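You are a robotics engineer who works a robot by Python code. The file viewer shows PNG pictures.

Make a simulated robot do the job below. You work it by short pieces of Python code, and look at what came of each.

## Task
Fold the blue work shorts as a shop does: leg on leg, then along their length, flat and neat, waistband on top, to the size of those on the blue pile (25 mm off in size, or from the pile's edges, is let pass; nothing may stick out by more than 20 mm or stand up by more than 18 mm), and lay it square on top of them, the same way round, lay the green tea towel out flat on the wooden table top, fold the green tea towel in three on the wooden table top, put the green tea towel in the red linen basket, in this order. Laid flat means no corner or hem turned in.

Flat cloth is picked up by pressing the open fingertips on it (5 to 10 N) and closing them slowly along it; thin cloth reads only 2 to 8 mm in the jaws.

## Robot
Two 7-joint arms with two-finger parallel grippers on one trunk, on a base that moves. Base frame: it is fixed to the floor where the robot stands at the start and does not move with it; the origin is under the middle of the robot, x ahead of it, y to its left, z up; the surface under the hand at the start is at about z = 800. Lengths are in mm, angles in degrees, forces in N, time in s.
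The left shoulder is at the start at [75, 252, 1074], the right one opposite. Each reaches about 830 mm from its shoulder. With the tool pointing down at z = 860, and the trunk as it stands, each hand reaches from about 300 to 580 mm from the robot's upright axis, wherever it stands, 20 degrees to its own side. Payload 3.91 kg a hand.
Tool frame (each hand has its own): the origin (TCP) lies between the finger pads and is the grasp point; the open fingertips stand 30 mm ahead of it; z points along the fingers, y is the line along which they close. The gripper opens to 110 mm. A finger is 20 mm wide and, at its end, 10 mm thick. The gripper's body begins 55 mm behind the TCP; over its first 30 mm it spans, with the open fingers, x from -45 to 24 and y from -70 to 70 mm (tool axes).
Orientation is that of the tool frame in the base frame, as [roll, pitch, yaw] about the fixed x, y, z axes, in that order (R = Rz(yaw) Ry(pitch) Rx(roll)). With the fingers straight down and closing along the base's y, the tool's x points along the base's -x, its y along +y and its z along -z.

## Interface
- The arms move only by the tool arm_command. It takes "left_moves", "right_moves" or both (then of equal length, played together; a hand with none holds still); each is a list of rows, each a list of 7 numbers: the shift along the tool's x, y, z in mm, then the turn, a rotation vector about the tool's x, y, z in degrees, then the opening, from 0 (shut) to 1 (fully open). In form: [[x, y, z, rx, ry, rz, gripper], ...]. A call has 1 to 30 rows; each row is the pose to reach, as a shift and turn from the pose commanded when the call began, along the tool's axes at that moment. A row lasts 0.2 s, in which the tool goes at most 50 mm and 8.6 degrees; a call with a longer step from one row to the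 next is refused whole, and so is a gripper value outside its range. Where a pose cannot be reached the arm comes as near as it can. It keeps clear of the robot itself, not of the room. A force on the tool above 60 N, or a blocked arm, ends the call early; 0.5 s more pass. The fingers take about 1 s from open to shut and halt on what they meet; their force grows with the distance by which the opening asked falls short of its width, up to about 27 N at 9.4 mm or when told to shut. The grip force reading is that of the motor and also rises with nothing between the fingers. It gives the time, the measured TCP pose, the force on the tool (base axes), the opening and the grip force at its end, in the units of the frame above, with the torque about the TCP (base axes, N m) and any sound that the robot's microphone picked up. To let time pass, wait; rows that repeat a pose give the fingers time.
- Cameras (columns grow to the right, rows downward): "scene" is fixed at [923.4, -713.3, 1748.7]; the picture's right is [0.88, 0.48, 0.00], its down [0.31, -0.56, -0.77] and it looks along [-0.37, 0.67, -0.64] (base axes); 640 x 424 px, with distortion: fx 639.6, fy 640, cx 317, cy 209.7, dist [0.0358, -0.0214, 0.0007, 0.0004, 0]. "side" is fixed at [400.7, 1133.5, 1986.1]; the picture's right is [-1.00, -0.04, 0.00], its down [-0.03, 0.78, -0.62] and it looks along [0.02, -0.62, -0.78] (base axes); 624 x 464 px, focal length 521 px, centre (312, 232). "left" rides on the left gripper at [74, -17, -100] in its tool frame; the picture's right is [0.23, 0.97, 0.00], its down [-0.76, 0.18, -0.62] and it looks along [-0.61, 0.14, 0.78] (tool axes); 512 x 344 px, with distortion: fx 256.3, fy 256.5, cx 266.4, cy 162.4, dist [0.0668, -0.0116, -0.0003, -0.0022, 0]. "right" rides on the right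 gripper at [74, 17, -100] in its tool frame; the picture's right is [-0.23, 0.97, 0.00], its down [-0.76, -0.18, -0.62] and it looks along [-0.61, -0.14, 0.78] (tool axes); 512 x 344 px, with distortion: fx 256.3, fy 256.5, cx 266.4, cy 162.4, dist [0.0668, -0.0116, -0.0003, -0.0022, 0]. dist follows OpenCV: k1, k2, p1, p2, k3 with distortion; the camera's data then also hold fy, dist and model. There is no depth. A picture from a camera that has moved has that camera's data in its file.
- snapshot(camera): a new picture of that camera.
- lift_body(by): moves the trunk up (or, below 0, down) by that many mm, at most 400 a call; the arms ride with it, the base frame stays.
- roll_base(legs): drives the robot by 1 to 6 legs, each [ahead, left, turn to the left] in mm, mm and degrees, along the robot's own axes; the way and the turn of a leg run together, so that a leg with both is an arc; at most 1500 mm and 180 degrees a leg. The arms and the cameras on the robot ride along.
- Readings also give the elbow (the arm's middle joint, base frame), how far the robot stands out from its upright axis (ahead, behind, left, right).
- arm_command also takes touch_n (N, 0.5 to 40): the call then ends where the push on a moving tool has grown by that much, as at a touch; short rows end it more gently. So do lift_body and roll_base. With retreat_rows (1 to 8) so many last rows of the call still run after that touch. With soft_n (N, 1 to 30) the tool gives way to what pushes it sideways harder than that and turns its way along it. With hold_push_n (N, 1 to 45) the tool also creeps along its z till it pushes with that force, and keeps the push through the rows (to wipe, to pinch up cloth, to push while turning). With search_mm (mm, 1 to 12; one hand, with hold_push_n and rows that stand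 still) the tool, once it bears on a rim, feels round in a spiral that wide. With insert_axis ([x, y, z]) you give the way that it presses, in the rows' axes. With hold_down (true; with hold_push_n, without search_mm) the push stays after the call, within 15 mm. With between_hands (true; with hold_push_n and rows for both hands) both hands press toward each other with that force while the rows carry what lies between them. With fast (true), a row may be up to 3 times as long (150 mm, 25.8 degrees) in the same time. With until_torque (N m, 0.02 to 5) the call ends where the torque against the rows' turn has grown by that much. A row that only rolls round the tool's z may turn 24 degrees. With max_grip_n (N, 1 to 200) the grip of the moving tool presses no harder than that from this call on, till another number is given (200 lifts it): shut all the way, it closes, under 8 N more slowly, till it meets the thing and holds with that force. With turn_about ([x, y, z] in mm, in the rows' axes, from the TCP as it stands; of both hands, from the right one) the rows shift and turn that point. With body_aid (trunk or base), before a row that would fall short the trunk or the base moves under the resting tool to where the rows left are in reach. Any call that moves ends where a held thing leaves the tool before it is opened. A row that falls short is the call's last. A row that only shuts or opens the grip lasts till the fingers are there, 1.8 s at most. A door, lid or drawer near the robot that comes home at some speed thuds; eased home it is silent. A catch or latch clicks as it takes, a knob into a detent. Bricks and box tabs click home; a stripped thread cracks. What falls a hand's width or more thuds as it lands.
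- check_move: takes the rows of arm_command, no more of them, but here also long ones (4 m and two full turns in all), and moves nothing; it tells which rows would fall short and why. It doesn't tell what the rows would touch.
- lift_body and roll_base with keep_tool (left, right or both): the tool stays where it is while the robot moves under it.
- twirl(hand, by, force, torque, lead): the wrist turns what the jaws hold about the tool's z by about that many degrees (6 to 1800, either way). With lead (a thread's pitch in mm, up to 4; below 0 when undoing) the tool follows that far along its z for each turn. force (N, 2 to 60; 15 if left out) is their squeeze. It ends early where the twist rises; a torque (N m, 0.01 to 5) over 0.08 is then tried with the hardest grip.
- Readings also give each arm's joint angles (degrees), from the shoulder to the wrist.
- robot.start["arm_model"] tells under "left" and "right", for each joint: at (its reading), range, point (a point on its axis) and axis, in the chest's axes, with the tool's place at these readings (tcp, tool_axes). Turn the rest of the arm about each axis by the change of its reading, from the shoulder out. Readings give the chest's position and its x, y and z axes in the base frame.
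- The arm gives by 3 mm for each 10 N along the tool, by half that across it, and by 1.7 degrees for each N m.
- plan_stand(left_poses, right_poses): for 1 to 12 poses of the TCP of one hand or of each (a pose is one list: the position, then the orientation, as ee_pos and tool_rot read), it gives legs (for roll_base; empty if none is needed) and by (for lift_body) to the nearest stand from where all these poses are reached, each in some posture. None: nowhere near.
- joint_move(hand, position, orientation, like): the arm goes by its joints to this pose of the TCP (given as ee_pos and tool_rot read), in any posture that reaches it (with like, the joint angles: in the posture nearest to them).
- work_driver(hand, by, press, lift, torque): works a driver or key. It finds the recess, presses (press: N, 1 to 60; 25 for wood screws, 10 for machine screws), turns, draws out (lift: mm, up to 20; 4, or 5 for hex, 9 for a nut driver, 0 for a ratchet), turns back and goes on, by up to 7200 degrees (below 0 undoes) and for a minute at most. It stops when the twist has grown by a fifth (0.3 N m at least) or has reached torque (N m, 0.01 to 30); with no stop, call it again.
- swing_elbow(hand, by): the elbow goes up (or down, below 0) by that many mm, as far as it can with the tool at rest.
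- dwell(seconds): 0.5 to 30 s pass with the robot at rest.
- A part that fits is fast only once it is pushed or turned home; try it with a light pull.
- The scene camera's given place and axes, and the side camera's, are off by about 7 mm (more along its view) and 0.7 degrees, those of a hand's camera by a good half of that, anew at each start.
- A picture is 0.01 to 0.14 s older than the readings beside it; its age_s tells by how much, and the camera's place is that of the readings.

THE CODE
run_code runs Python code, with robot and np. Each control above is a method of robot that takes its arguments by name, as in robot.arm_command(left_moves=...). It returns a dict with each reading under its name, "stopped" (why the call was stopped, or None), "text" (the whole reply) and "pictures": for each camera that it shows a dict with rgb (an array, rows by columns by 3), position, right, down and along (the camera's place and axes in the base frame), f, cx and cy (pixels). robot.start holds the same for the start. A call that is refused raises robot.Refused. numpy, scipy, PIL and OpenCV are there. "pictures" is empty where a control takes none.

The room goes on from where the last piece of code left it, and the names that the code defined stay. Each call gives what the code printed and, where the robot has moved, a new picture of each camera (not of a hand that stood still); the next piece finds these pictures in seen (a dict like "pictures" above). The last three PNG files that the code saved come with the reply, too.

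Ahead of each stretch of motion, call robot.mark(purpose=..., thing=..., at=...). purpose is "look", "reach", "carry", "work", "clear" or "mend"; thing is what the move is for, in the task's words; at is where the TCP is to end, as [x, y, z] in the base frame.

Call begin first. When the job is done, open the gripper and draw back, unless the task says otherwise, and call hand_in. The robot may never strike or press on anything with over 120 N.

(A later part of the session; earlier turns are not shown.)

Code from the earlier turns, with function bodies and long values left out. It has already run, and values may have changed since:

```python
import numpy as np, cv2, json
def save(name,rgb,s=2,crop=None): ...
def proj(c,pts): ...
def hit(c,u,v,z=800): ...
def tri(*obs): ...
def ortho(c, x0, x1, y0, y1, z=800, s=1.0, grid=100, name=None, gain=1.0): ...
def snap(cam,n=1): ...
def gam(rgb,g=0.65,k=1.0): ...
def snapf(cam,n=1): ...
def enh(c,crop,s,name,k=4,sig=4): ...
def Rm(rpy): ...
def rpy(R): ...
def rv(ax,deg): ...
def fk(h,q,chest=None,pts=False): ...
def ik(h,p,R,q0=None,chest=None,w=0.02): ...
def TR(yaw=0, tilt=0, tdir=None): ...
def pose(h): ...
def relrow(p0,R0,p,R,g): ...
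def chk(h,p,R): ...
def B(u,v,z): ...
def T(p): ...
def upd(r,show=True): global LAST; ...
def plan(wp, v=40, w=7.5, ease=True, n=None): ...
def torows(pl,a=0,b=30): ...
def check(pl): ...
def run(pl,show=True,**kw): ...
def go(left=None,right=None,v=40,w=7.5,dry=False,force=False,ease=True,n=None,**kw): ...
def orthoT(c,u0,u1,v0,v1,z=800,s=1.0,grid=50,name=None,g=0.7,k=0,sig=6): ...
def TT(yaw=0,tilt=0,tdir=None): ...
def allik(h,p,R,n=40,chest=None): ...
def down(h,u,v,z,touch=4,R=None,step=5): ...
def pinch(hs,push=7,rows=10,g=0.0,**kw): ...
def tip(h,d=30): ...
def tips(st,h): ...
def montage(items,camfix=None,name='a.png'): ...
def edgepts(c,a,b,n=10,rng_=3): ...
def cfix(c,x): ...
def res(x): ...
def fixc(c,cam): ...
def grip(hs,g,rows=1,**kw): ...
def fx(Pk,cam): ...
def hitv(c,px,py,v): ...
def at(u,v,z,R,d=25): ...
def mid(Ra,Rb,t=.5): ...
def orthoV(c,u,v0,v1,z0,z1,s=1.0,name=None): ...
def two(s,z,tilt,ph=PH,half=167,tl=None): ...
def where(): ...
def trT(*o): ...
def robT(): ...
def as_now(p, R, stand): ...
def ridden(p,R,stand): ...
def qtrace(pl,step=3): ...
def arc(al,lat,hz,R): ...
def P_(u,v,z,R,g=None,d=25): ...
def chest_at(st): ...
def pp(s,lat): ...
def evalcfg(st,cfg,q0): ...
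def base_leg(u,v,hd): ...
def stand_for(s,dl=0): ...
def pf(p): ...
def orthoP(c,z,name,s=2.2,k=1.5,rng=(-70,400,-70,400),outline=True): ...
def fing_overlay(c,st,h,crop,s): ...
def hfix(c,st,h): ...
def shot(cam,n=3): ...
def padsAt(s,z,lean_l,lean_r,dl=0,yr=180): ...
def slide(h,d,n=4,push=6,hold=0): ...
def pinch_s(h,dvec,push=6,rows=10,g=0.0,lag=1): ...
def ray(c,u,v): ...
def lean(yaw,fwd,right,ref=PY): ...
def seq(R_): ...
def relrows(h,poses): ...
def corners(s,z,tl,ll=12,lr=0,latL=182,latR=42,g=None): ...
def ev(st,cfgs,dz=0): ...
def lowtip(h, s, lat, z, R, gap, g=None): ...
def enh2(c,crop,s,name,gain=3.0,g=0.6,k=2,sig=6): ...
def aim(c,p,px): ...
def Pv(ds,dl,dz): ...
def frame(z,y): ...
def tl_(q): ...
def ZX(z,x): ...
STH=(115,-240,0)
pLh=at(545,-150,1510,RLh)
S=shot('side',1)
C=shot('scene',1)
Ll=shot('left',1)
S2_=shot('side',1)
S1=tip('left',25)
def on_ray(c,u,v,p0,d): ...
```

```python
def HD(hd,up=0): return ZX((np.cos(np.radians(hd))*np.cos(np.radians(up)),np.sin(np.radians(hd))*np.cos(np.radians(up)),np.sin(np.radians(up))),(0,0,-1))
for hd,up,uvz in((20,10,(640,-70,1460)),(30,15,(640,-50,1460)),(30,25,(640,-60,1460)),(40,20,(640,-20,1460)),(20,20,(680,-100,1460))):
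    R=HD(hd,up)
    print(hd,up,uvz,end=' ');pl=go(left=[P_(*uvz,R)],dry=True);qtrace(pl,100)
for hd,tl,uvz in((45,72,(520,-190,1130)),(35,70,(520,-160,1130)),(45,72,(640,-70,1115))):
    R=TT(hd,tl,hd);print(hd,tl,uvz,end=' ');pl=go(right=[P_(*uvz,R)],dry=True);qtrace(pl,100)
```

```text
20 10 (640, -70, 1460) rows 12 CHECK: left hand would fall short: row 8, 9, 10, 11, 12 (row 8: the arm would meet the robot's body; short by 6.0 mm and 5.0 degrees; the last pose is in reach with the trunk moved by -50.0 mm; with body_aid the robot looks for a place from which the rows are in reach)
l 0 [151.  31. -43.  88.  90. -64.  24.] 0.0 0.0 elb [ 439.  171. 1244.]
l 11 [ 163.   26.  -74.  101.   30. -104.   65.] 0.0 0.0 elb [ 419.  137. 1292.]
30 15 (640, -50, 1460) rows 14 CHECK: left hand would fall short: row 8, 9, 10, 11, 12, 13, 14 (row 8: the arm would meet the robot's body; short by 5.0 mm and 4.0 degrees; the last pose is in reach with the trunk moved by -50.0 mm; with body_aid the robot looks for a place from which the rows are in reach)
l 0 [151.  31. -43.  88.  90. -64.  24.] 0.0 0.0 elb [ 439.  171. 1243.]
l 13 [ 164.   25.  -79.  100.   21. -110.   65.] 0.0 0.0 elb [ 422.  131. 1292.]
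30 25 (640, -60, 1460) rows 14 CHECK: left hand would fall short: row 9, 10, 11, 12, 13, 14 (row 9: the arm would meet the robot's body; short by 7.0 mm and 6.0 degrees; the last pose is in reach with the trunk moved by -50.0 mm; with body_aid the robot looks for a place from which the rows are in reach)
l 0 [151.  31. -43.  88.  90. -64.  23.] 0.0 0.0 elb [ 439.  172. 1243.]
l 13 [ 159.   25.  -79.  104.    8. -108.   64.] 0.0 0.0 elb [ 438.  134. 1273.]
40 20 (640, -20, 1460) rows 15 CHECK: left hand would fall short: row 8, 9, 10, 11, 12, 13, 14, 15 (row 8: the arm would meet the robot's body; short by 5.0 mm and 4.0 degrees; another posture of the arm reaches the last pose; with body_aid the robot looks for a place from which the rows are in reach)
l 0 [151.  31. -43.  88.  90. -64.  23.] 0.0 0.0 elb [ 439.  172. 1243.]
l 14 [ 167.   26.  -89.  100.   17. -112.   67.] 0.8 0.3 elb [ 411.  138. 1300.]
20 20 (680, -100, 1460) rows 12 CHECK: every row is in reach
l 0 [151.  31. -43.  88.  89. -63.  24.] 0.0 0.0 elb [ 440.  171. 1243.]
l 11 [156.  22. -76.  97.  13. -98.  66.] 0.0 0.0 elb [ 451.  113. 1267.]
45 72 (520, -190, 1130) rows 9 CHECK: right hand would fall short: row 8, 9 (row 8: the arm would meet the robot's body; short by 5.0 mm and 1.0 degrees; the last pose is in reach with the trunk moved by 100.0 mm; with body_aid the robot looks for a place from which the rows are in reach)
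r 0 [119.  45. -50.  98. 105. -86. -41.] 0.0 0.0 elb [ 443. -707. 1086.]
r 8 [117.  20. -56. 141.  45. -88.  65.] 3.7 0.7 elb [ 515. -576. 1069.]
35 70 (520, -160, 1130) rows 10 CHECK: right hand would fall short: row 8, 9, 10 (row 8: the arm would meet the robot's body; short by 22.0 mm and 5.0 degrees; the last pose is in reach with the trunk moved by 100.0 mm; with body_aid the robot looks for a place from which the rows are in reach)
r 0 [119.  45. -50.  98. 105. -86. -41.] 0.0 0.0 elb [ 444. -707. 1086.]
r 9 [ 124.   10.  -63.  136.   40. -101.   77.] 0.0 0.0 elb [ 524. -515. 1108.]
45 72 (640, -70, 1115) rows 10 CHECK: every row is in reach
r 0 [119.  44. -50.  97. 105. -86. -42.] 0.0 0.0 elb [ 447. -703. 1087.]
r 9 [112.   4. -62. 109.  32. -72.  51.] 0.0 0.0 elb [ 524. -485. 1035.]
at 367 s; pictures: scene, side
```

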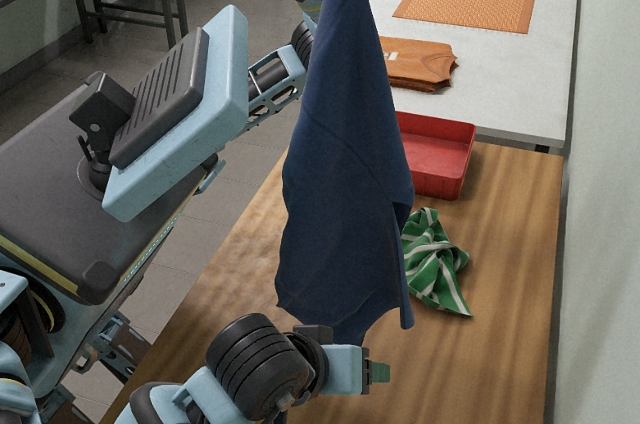

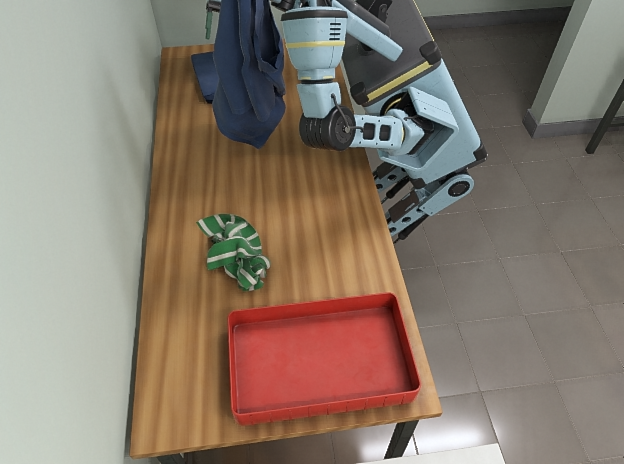

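```python
Lw=[P_(705,-100,1468,HD(26,22))]
Rg=TT(42,70,42)
Rw=[P_(570,-240,1135,Rg,0.7)]
go(left=Lw,right=Rw,v=25,w=5,dry=True)
robot.mark(purpose='reach',thing='blue work shorts',at=Rw[-1][0].tolist())
go(left=Lw,right=Rw,v=25,w=5)
upd(robot.dwell(seconds=2.5))
S=shot('side',1);C=shot('scene',1);Rr=shot('right',2)
enh2(C,(300,0,560,380),2.8,'a.png',1.3,1.5)
enh2(S,(130,0,290,180),5.5,'b.png',1.5,1.5)
enh2(Rr,(100,0,440,220),3.2,'c.png',1.5,1.5)
```

```text
rows 19 CHECK: every row is in reach
t=372.0 stop=None
  l uvz=[ 684.4 -110.6 1458.3] rot=[-0.1, 67.9, 35.6] F=[-1.0, 0.4, -6.1] gap=2.8 gf=27.2 q=[155, 17, -77, 89, 6, -98, 64]
  r uvz=[ 551.9 -256.3 1143.4] rot=[179.9, 70.1, -128.4] F=[-1.0, -0.4, 0.1] gap=76.3 gf=0.0 q=[119, 33, -56, 138, 52, -78, 61]
   left joints allow a turn about the tool's z of: [250.0, -150.0] | right joints allow a turn about the tool's z of: [150.0, -260.0]
t=374.6 stop=None
  l uvz=[ 684.4 -110.5 1458.3] rot=[-0.1, 67.9, 35.6] F=[-1.0, 0.3, -6.0] gap=2.8 gf=27.1 q=[155, 17, -77, 89, 6, -98, 64]
  r uvz=[ 551.8 -256.2 1143.5] rot=[179.9, 70.1, -128.4] F=[-1.0, -0.2, 0.2] gap=76.3 gf=0.1 q=[119, 33, -56, 138, 52, -78, 61]
at 375 s; pictures: scene, right, left, side, a.png, b.png, c.png
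```

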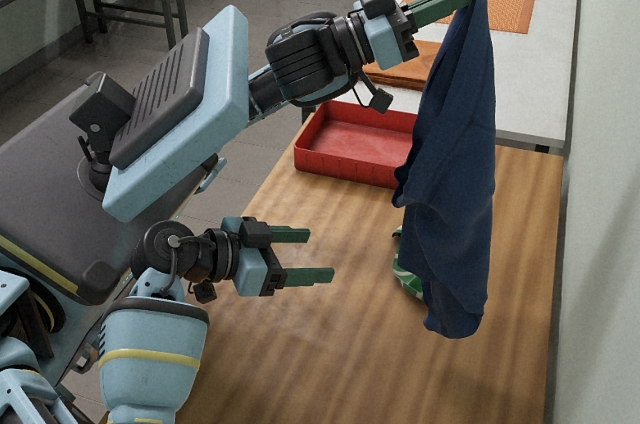

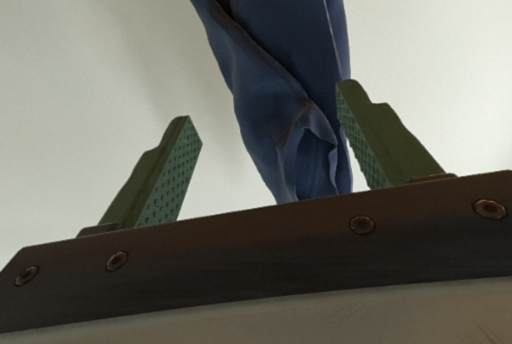

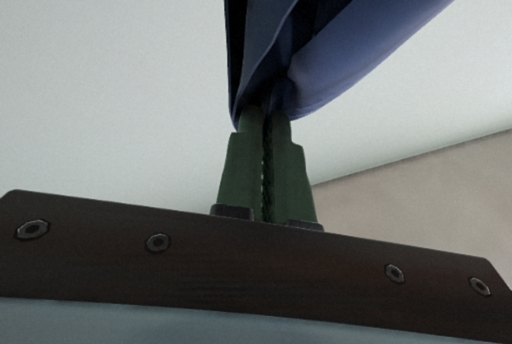

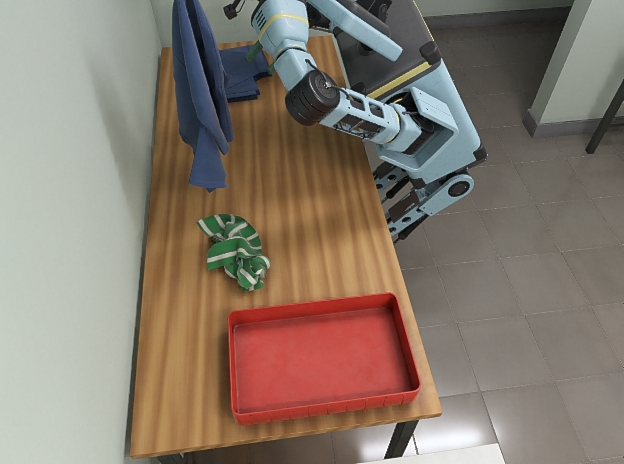

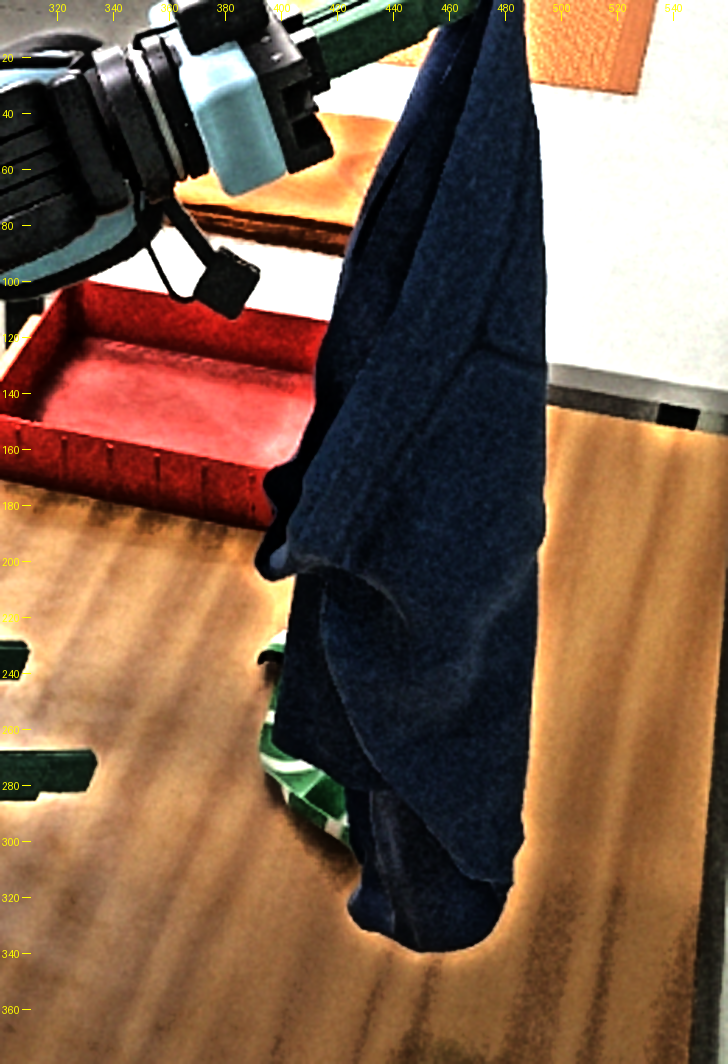

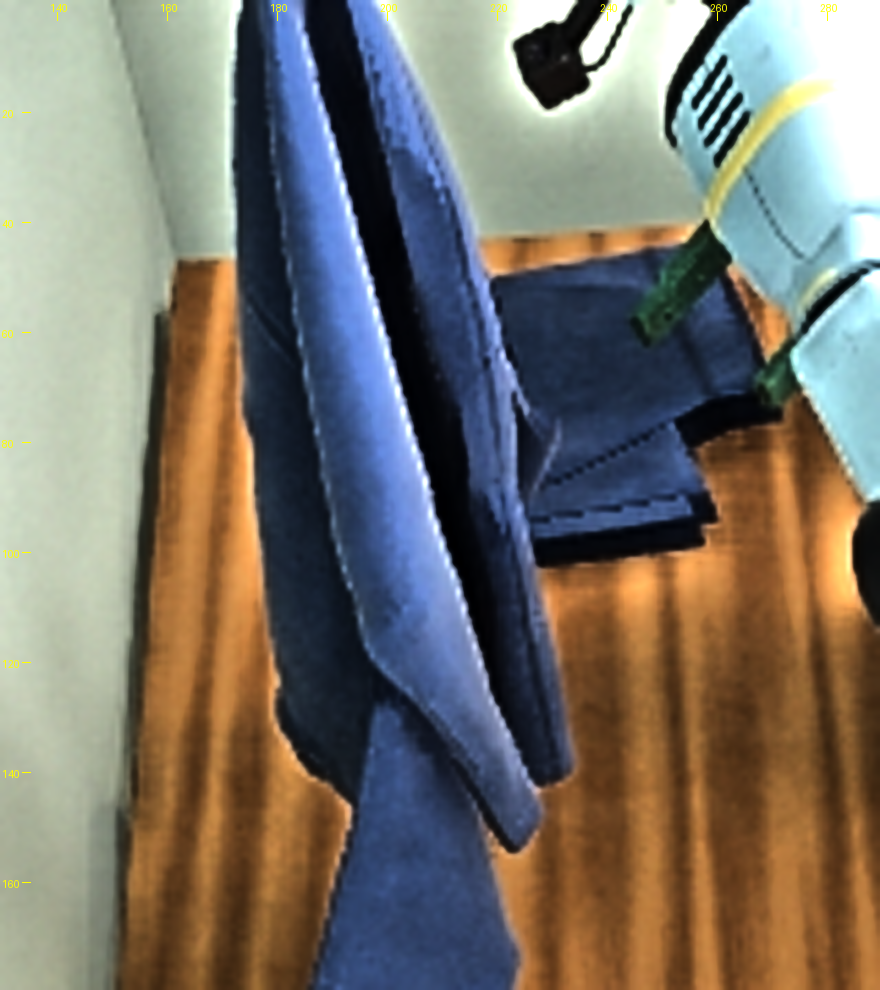

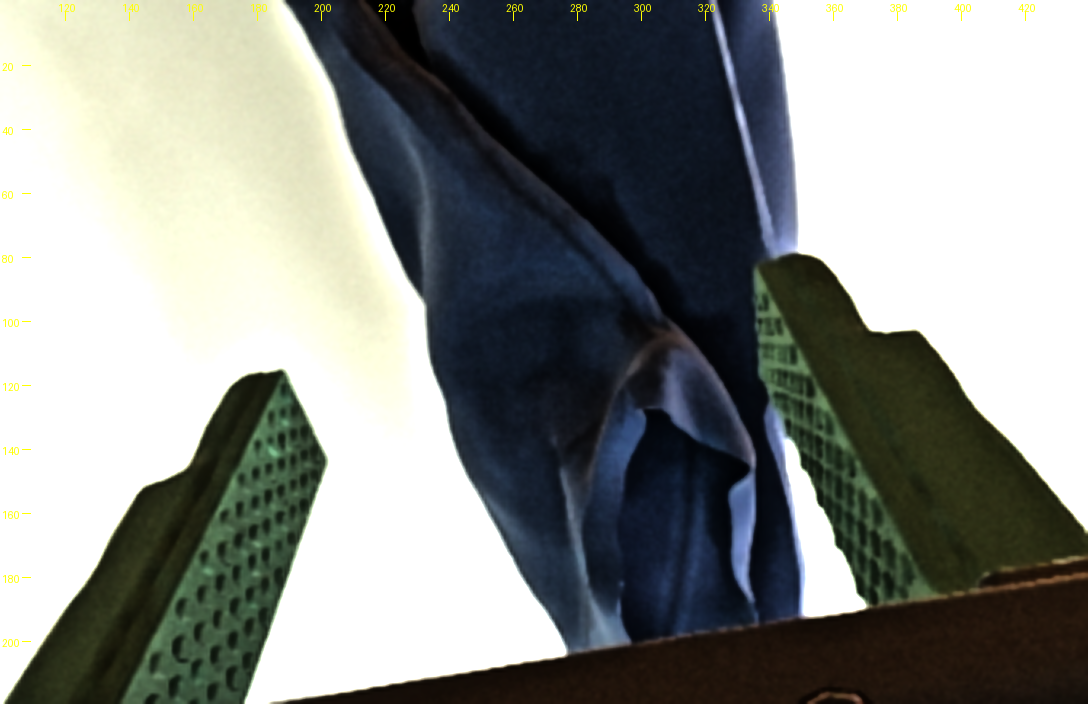

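```python
S=shot('side',2);C=shot('scene',2);Rr=shot('right',3)
enh2(C,(370,130,470,250),8,'a.png',2.0,1.5)
enh2(S,(195,40,255,120),11,'b.png',1.5,1.5)
enh2(Rr,(230,60,370,210),7,'c.png',1.8,1.5)
```

```text
at 377 s; pictures: a.png, b.png, c.png
```

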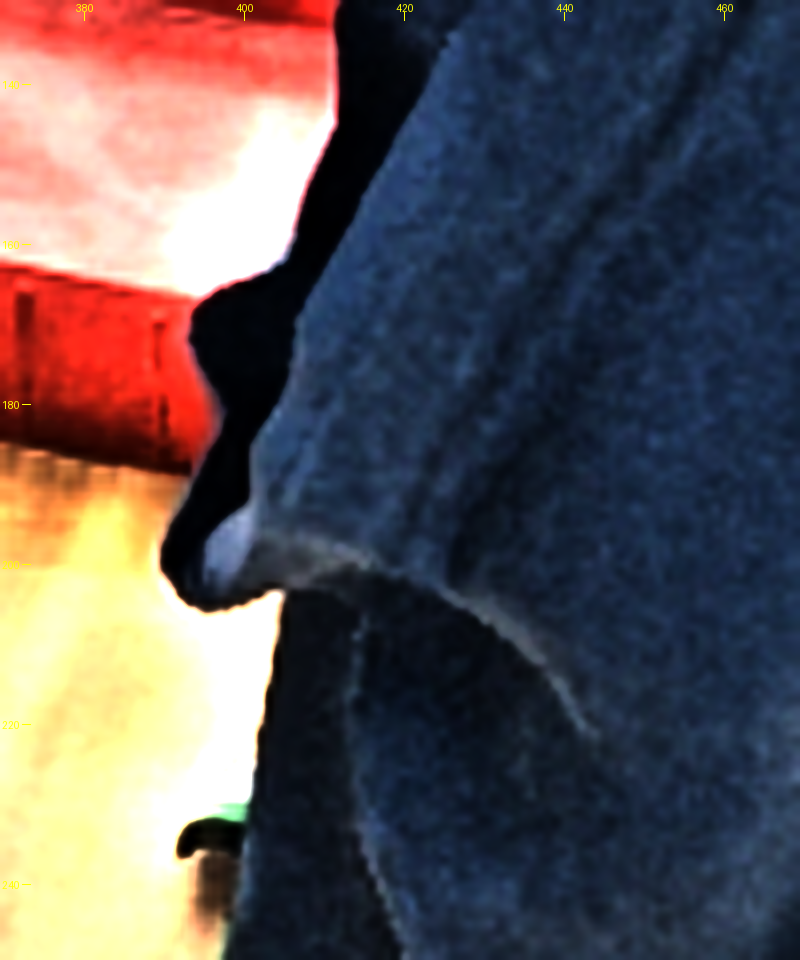

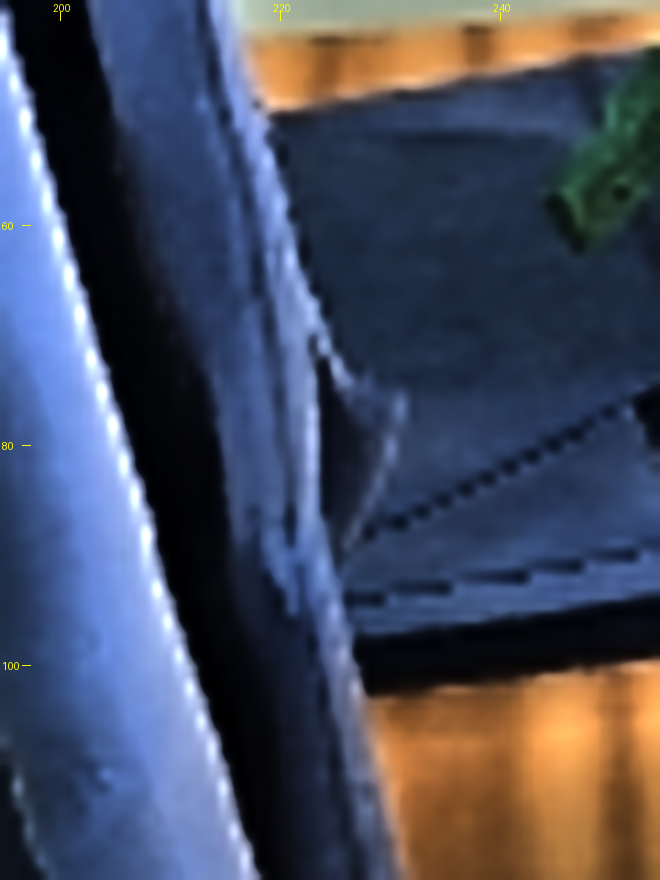

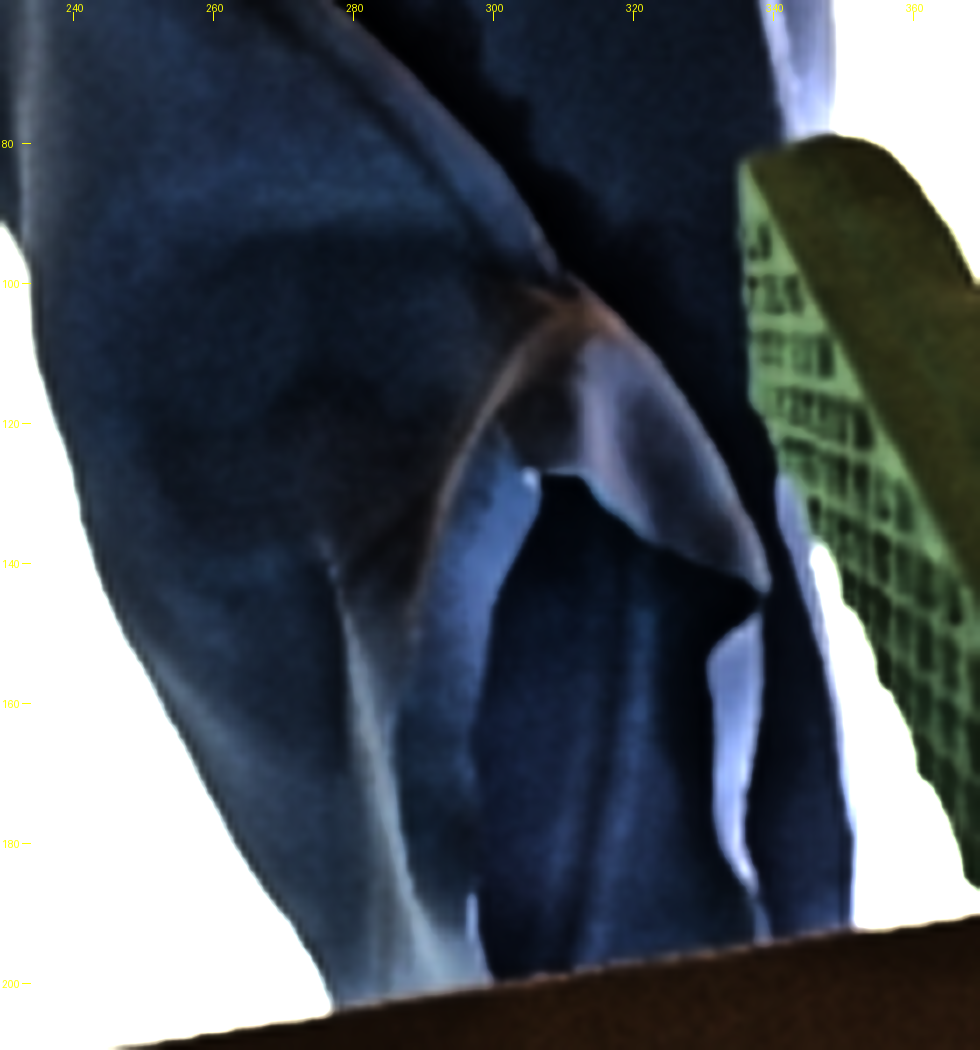

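```python
print(trT((Rr,311,104),(C,393,204)),trT((Rr,311,104),(C,393,204),(S,225,90)))
print('right side',trT((Rr,290,135),(C,402,196)),trT((Rr,290,135),(S,231,76)),trT((Rr,280,150),(C,401,186)))
print('left side',trT((Rr,338,144),(C,394,169)),trT((Rr,338,144),(S,221,92)))
print('seam',trT((Rr,232,90),(C,444,222)))
for d in(250,270,290,310): 
    o=np.array(Rr['position']);r=ray(Rr,311,104);r=np.asarray(r[1] if isinstance(r,tuple) else r);p=o+r/np.linalg.norm(r)*d
    print(d,T(p).round(0),proj(C,p[None]).round(0),proj(S,p[None]).round(0),round(np.linalg.norm(p-tip('left',25))))
```

```text
(array([ 649.3, -118. , 1152.4]), [2.1, 2.1]) (array([ 655.3, -114. , 1151.6]), [0.2, 7.6, 7.7])
right side (array([ 666. , -137.4, 1182.5]), [4.9, 4.9]) (array([ 645.4, -155.8, 1168.3]), [5.0, 5.0]) (array([ 668.1, -148. , 1200.6]), [11.5, 11.5])
left side (array([ 640.7,  -96.7, 1201.8]), [0.0, 0.0]) (array([ 672.3,  -47.3, 1208.1]), [13.0, 13.0])
seam (array([ 734. , -143.1, 1136.2]), [21.1, 21.1])
250 [ 629. -141. 1147.] [[376. 215.]] [[238.  84.]] 332
270 [ 643. -127. 1149.] [[388. 209.]] [[233.  87.]] 325
290 [ 656. -113. 1152.] [[399. 204.]] [[227.  90.]] 320
310 [ 670.  -99. 1155.] [[411. 199.]] [[222.  92.]] 315
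at 377 s; pictures: none, as the robot has not moved
```

```python
Rg=TT(32,78,32);p=B(651,-118,1152);pg=p+Rg[:,2]*0-Rg[:,0]*16
for w in([(pg-Rg[:,2]*60,Rg,0.58)],[(pg-Rg[:,2]*60,Rg,0.58),(pg,Rg,0.58)]): pl=go(right=w,dry=True);qtrace(pl,100)
robot.mark(purpose='reach',thing='blue work shorts',at=pg.tolist())
go(right=[(pg-Rg[:,2]*62,Rg,0.58)],v=25)
S=shot('side',2);C=shot('scene',2);Rr=shot('right',3)
enh2(C,(340,130,470,250),7,'a.png',2.0,1.5)
enh2(Rr,(160,10,400,210),4.5,'c.png',1.8,1.5)
print(proj(Rr,np.array([p,pg,pg+Rg[:,2]*30])).round(0))
```

```text
rows 5 CHECK: every row is in reach
r 0 [120.  31. -58. 137.  49. -79.  62.] 0.0 0.0 elb [ 492. -636. 1083.]
r 4 [125.  11. -66. 119.  31. -84.  69.] 0.0 0.0 elb [ 523. -524. 1110.]
rows 7 CHECK: every row is in reach
r 0 [120.  31. -57. 137.  50. -79.  62.] 0.0 0.0 elb [ 491. -636. 1085.]
r 6 [124.   8. -69. 107.  28. -75.  66.] 0.0 0.0 elb [ 526. -503. 1102.]
t=379.0 stop=None
  l uvz=[ 684.4 -110.6 1458.3] rot=[-0.1, 67.9, 35.6] F=[-1.3, 0.4, -6.2] gap=2.8 gf=27.1 q=[155, 17, -77, 89, 6, -98, 64]
  r uvz=[ 602.  -147.9 1180.6] rot=[-178.7, 78.0, -137.2] F=[-0.9, -0.1, 0.2] gap=63.5 gf=0.0 q=[125, 11, -66, 119, 30, -85, 68]
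   right joints allow a turn about the tool's z of: [130.0, -110.0]
[[256.  66.]
 [263.  91.]
 [263.  74.]]
at 379 s; pictures: scene, right, side, a.png, c.png
```

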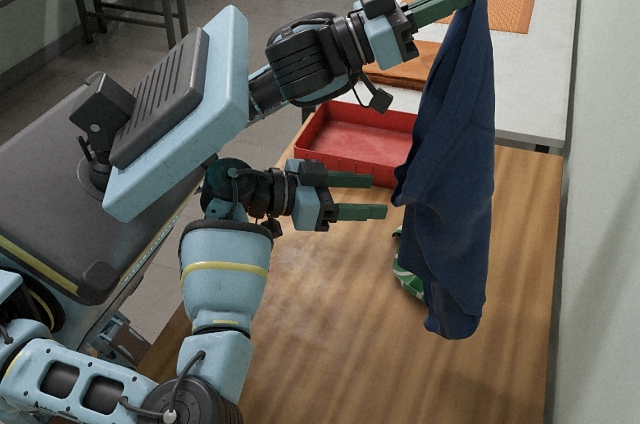

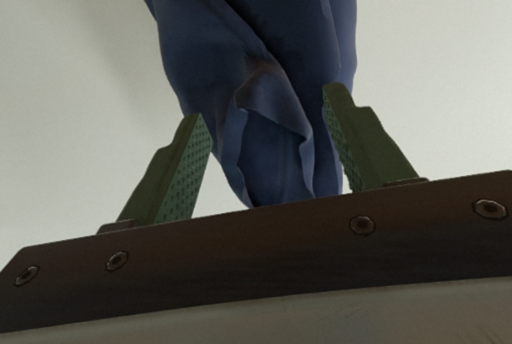

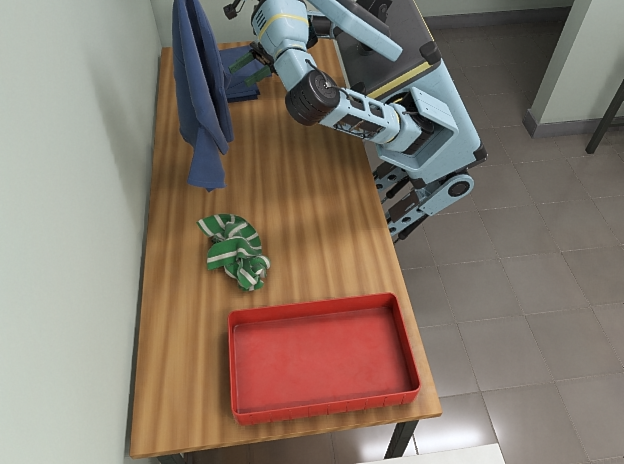

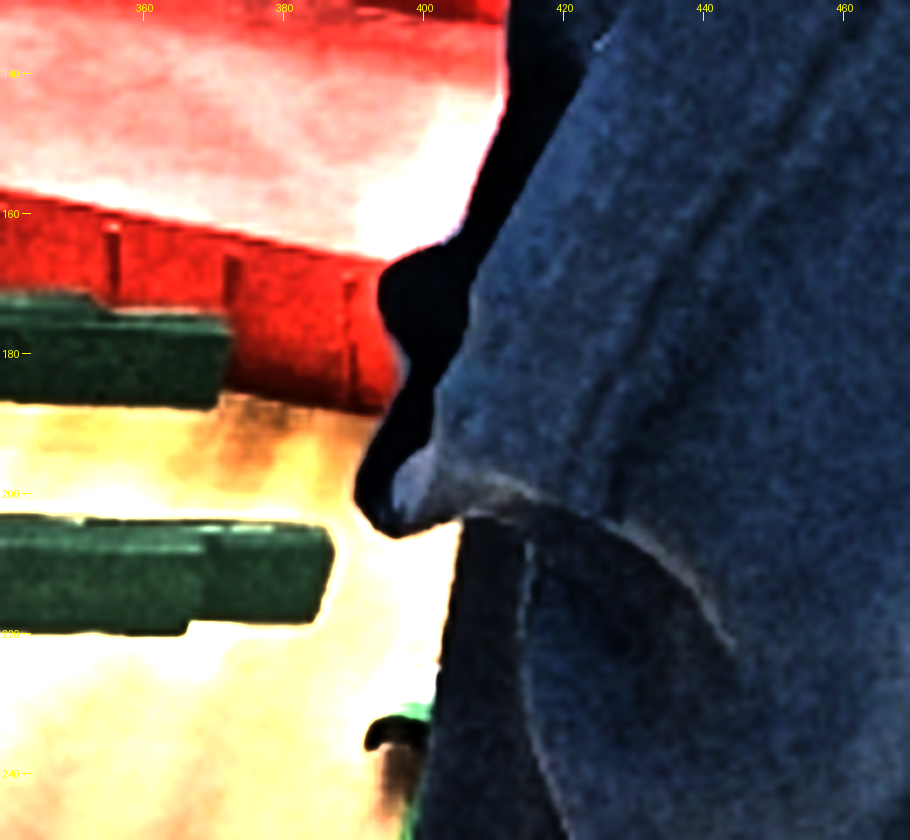

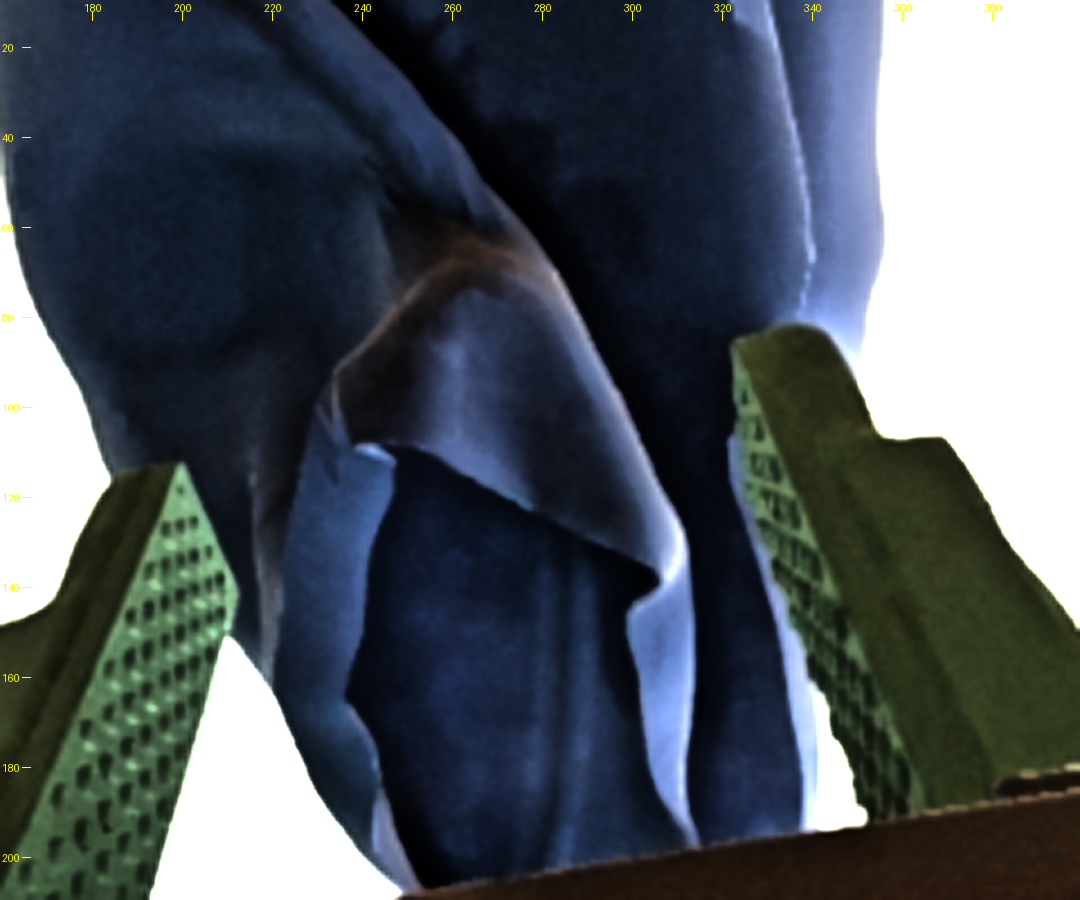

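```python
Rr2=Rr
print([k for k in Rr2.keys()])
# earlier right view, rebuilt from its pose
Rg0=TT(42,70,42);p0_=B(551.8,-256.2,1143.5)
pc,Rc=pose('right')
import copy
Rr1=dict(Rr2);M=Rg0@Rc.T
Rr1['position']=(p0_+M@(np.array(Rr2['position'])-pc))
for k in('right','down','along'): Rr1[k]=M@np.array(Rr2[k])
for nm,a,b in(('kink',(306,127),(247,112)),('left pt',(338,144),(305,138)),('lip',(311,102),(268,61)),('r edge',(297,167),(237,163))):
    q=trT((Rr1,*a),(Rr2,*b));P=B(*q[0]);print(nm,q,proj(C,P[None]).round(0),round(np.linalg.norm(P-tip('left',25))))
print(trT((Rr2,305,138),(C,394,170)),trT((Rr2,247,112),(C,396,194)),trT((Rr2,268,63),(C,397,206)),trT((Rr2,262,114),(C,391,197)))
Ll=shot('left',3);enh2(Ll,(180,0,470,150),3.6,'a.png',1.8,1.5)
enh2(C,(400,0,520,200),5,'b.png',2.0,1.5)
```

```text
['position', 'right', 'down', 'along', 'f', 'cx', 'cy', 'fy', 'dist', 'model', 'age_s', 'rgb', 'rgbf', 'hfixed']
kink (array([ 650. , -131.9, 1173.4]), [2.3, 2.3]) [[393. 200.]] 301
left pt (array([ 635.7, -102.4, 1200. ]), [1.5, 1.5]) [[390. 171.]] 277
lip (array([ 669.7,  -99.3, 1152. ]), [0.7, 0.7]) [[410. 201.]] 318
r edge (array([ 663.2, -143.8, 1212.7]), [1.2, 1.2]) [[402. 184.]] 262
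(array([ 640.8,  -99.4, 1203.1]), [1.1, 1.1]) (array([ 653.9, -128.5, 1179. ]), [2.6, 2.6]) (array([ 652.5, -110.9, 1150. ]), [2.7, 2.7]) (array([ 644.8, -126.4, 1176.3]), [2.9, 2.9])
at 379 s; pictures: a.png, b.png
```

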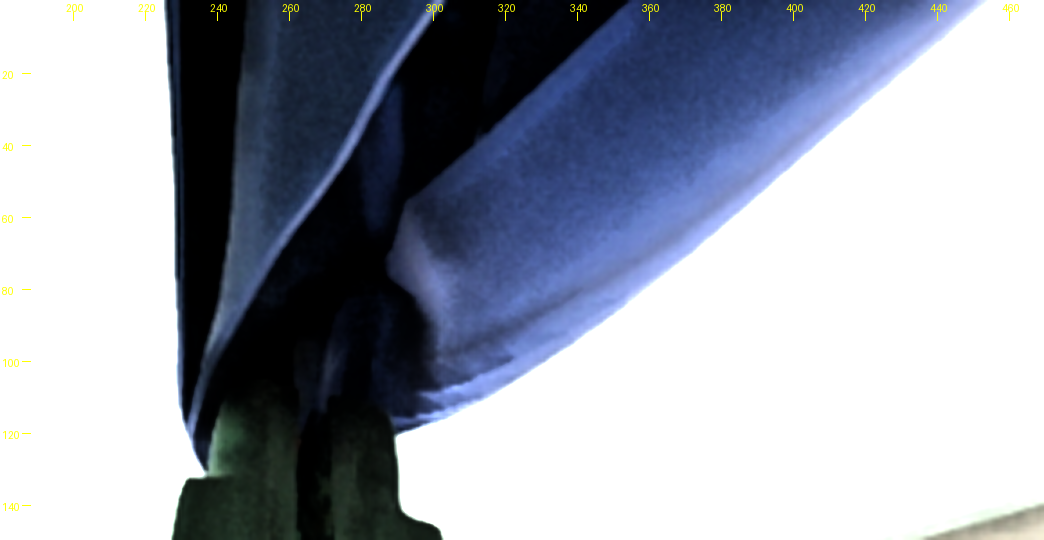

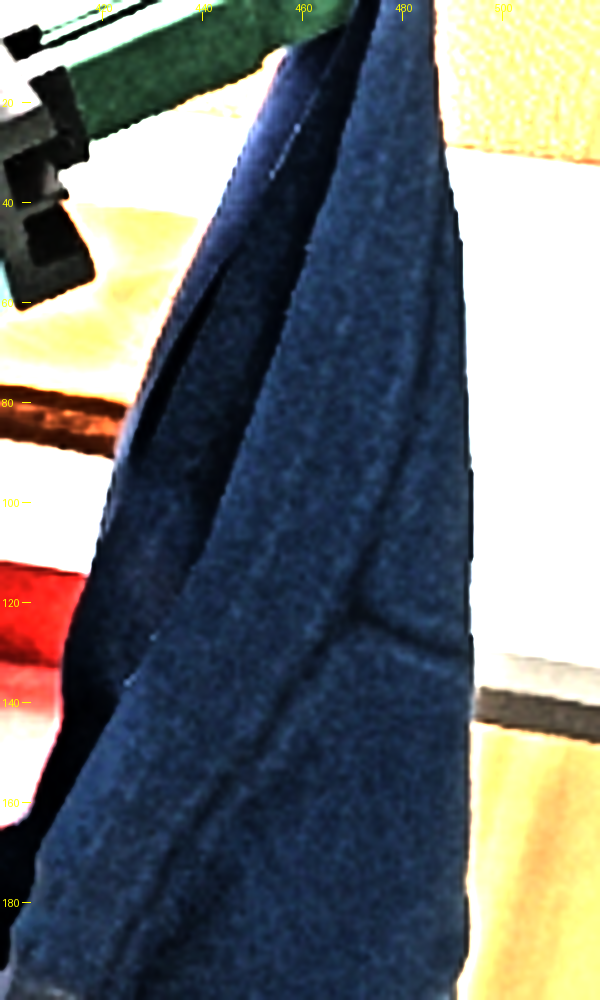

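```python
Rr=shot('right',14);C=shot('scene',10)
enh2(Rr,(205,20,335,165),8,'a.png',1.8,3.0)
enh2(C,(380,100,500,240),8,'b.png',2.2,3.0)
S1=tip('left',25)
K=B(651,-130,1176);Lp_=B(638,-101,1201)
for d in(160,170,180):
    for q in on_ray(C,470,122,S1,d)[:2]:
        if np.ndim(q): print(d,q,round(np.linalg.norm(B(*q)-K)),round(np.linalg.norm(B(*q)-Lp_)))
    for q in on_ray(C,443,108,S1,d)[:2]:
        if np.ndim(q): print(' edge',d,q,round(np.linalg.norm(B(*q)-K)),round(np.linalg.norm(B(*q)-Lp_)))
```

```text
160 [ 744. -224. 1374.] 238 237
160 [ 737. -117. 1312.] 161 150
 edge 160 [ 715. -243. 1397.] 256 254
 edge 160 [ 697.  -87. 1309.] 147 124
170 [ 745. -244. 1386.] 257 257
170 [ 736.  -97. 1301.] 155 140
 edge 170 [ 716. -258. 1405.] 270 269
 edge 170 [ 695.  -72. 1300.] 144 118
180 [ 746. -260. 1395.] 272 273
180 [ 735.  -81. 1291.] 151 134
 edge 180 [ 718. -271. 1412.] 283 283
 edge 180 [ 694.  -59. 1293.] 143 116
at 379 s; pictures: a.png, b.png
```

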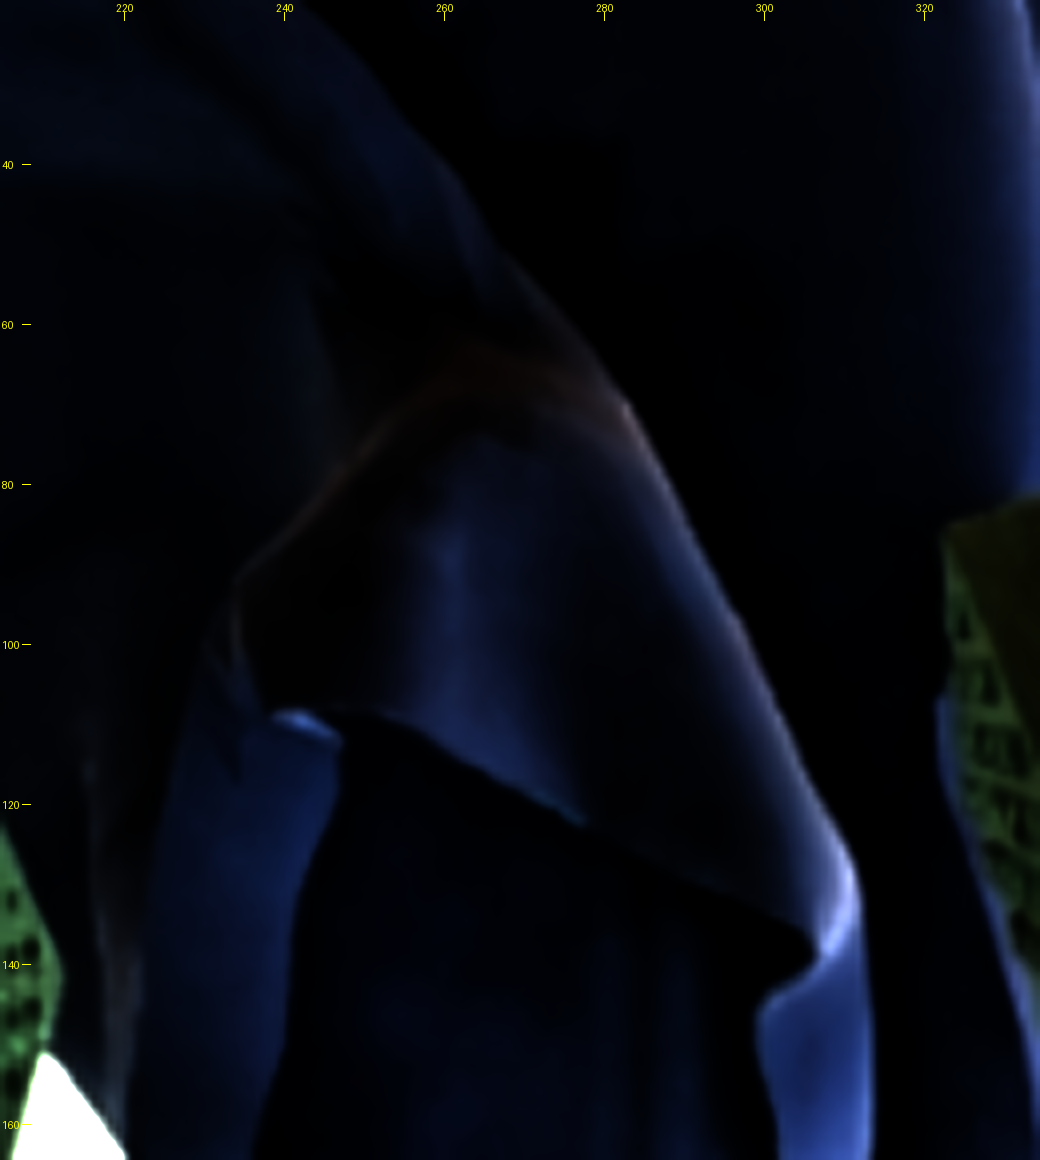

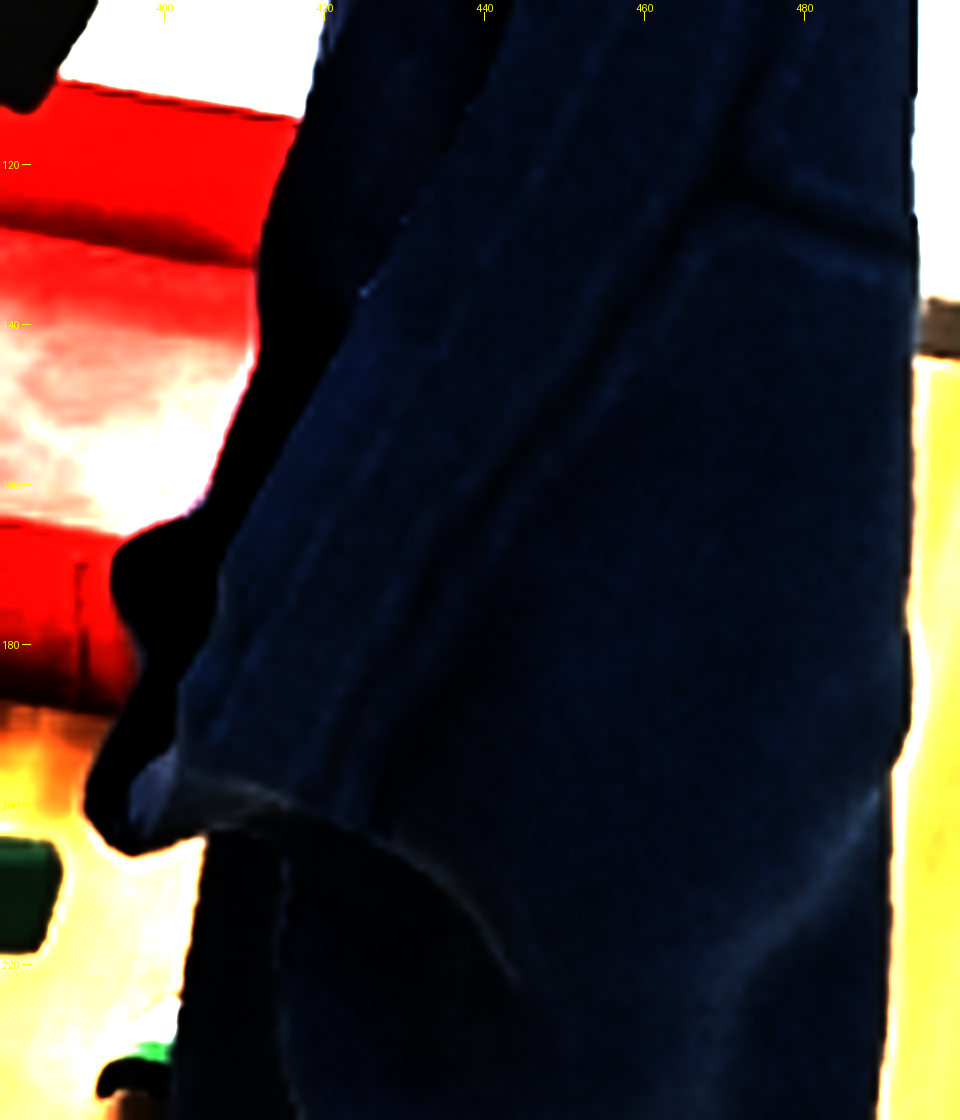

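```python
pc,Rc=pose('right')
def tl_(q): return (Rc.T@(B(*q)-pc)).round(0)
for nm,a,b in(('L',(338,144),(306,138)),('strip lo',(331,153),(299,146)),('strip mid',(332,178),(302,178)),('K',(306,127),(247,112)),('r edge',(297,167),(237,163)),('r edge2',(297,190),(243,190))):
    q=trT((Rr1,*a),(Rr2,*b));print(nm,q,tl_(q[0]))
print(T(Rc[:,1]),tl_((640.8,-99.4,1203.1)),tl_((653.9,-128.5,1179.)))
q=trT((Rr2,299,146),(C,406,162));print(q,tl_(q[0]))
q=trT((Rr2,302,178),(C,411,148));print(q,tl_(q[0]))
```

```text
L (array([ 636.9, -100.9, 1200.7]), [1.7, 1.7]) [-31.  21.  49.]
strip lo (array([ 651.8,  -97.9, 1212.8]), [0.6, 0.6]) [-46.  16.  61.]
strip mid (array([ 658.5,  -95.8, 1246. ]), [0.7, 0.7]) [-80.  14.  60.]
K (array([ 650. , -131.9, 1173.4]), [2.3, 2.3]) [ -3. -12.  50.]
r edge (array([ 663.2, -143.8, 1212.7]), [1.2, 1.2]) [-43. -29.  46.]
r edge2 (array([ 673.7, -142.3, 1243.2]), [2.6, 2.6]) [-74. -33.  50.]
[-0.52737111  0.84962195 -0.00471696] [-34.  21.  53.] [-10. -11.  54.]
(array([ 656.8,  -94.5, 1216.3]), [0.2, 0.2]) [-51.  16.  66.]
(array([ 660.7,  -96.2, 1244.4]), [1.9, 1.9]) [-79.  13.  62.]
at 379 s; pictures: none, as the robot has not moved
```

```python
pA=pc+Rc@np.array([-42,20,5.]);pB=pc+Rc@np.array([-42,20,56.])
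robot.mark(purpose='reach',thing='blue work shorts',at=pB.tolist())
go(right=[(pA,Rc,0.33),(pB,Rc,0.33)],v=15)
C=shot('scene',3);Rr=shot('right',4)
enh2(C,(340,110,470,250),7,'a.png',2.0,1.5)
enh2(Rr,(160,0,400,210),4.5,'c.png',1.8,1.5)
```

```text
t=381.1 stop=None
  l uvz=[ 684.5 -110.5 1458.3] rot=[-0.1, 67.9, 35.6] F=[-1.3, 0.5, -6.2] gap=2.8 gf=26.3 q=[155, 17, -77, 89, 6, -98, 64]
  r uvz=[ 646.   -97.2 1209.7] rot=[-178.9, 77.9, -137.4] F=[-0.8, 0.1, 0.0] gap=36.0 gf=0.0 q=[128, 3, -66, 102, 31, -78, 64]
   right joints allow a turn about the tool's z of: [100.0, -110.0]
at 382 s; pictures: scene, right, side, a.png, c.png
```

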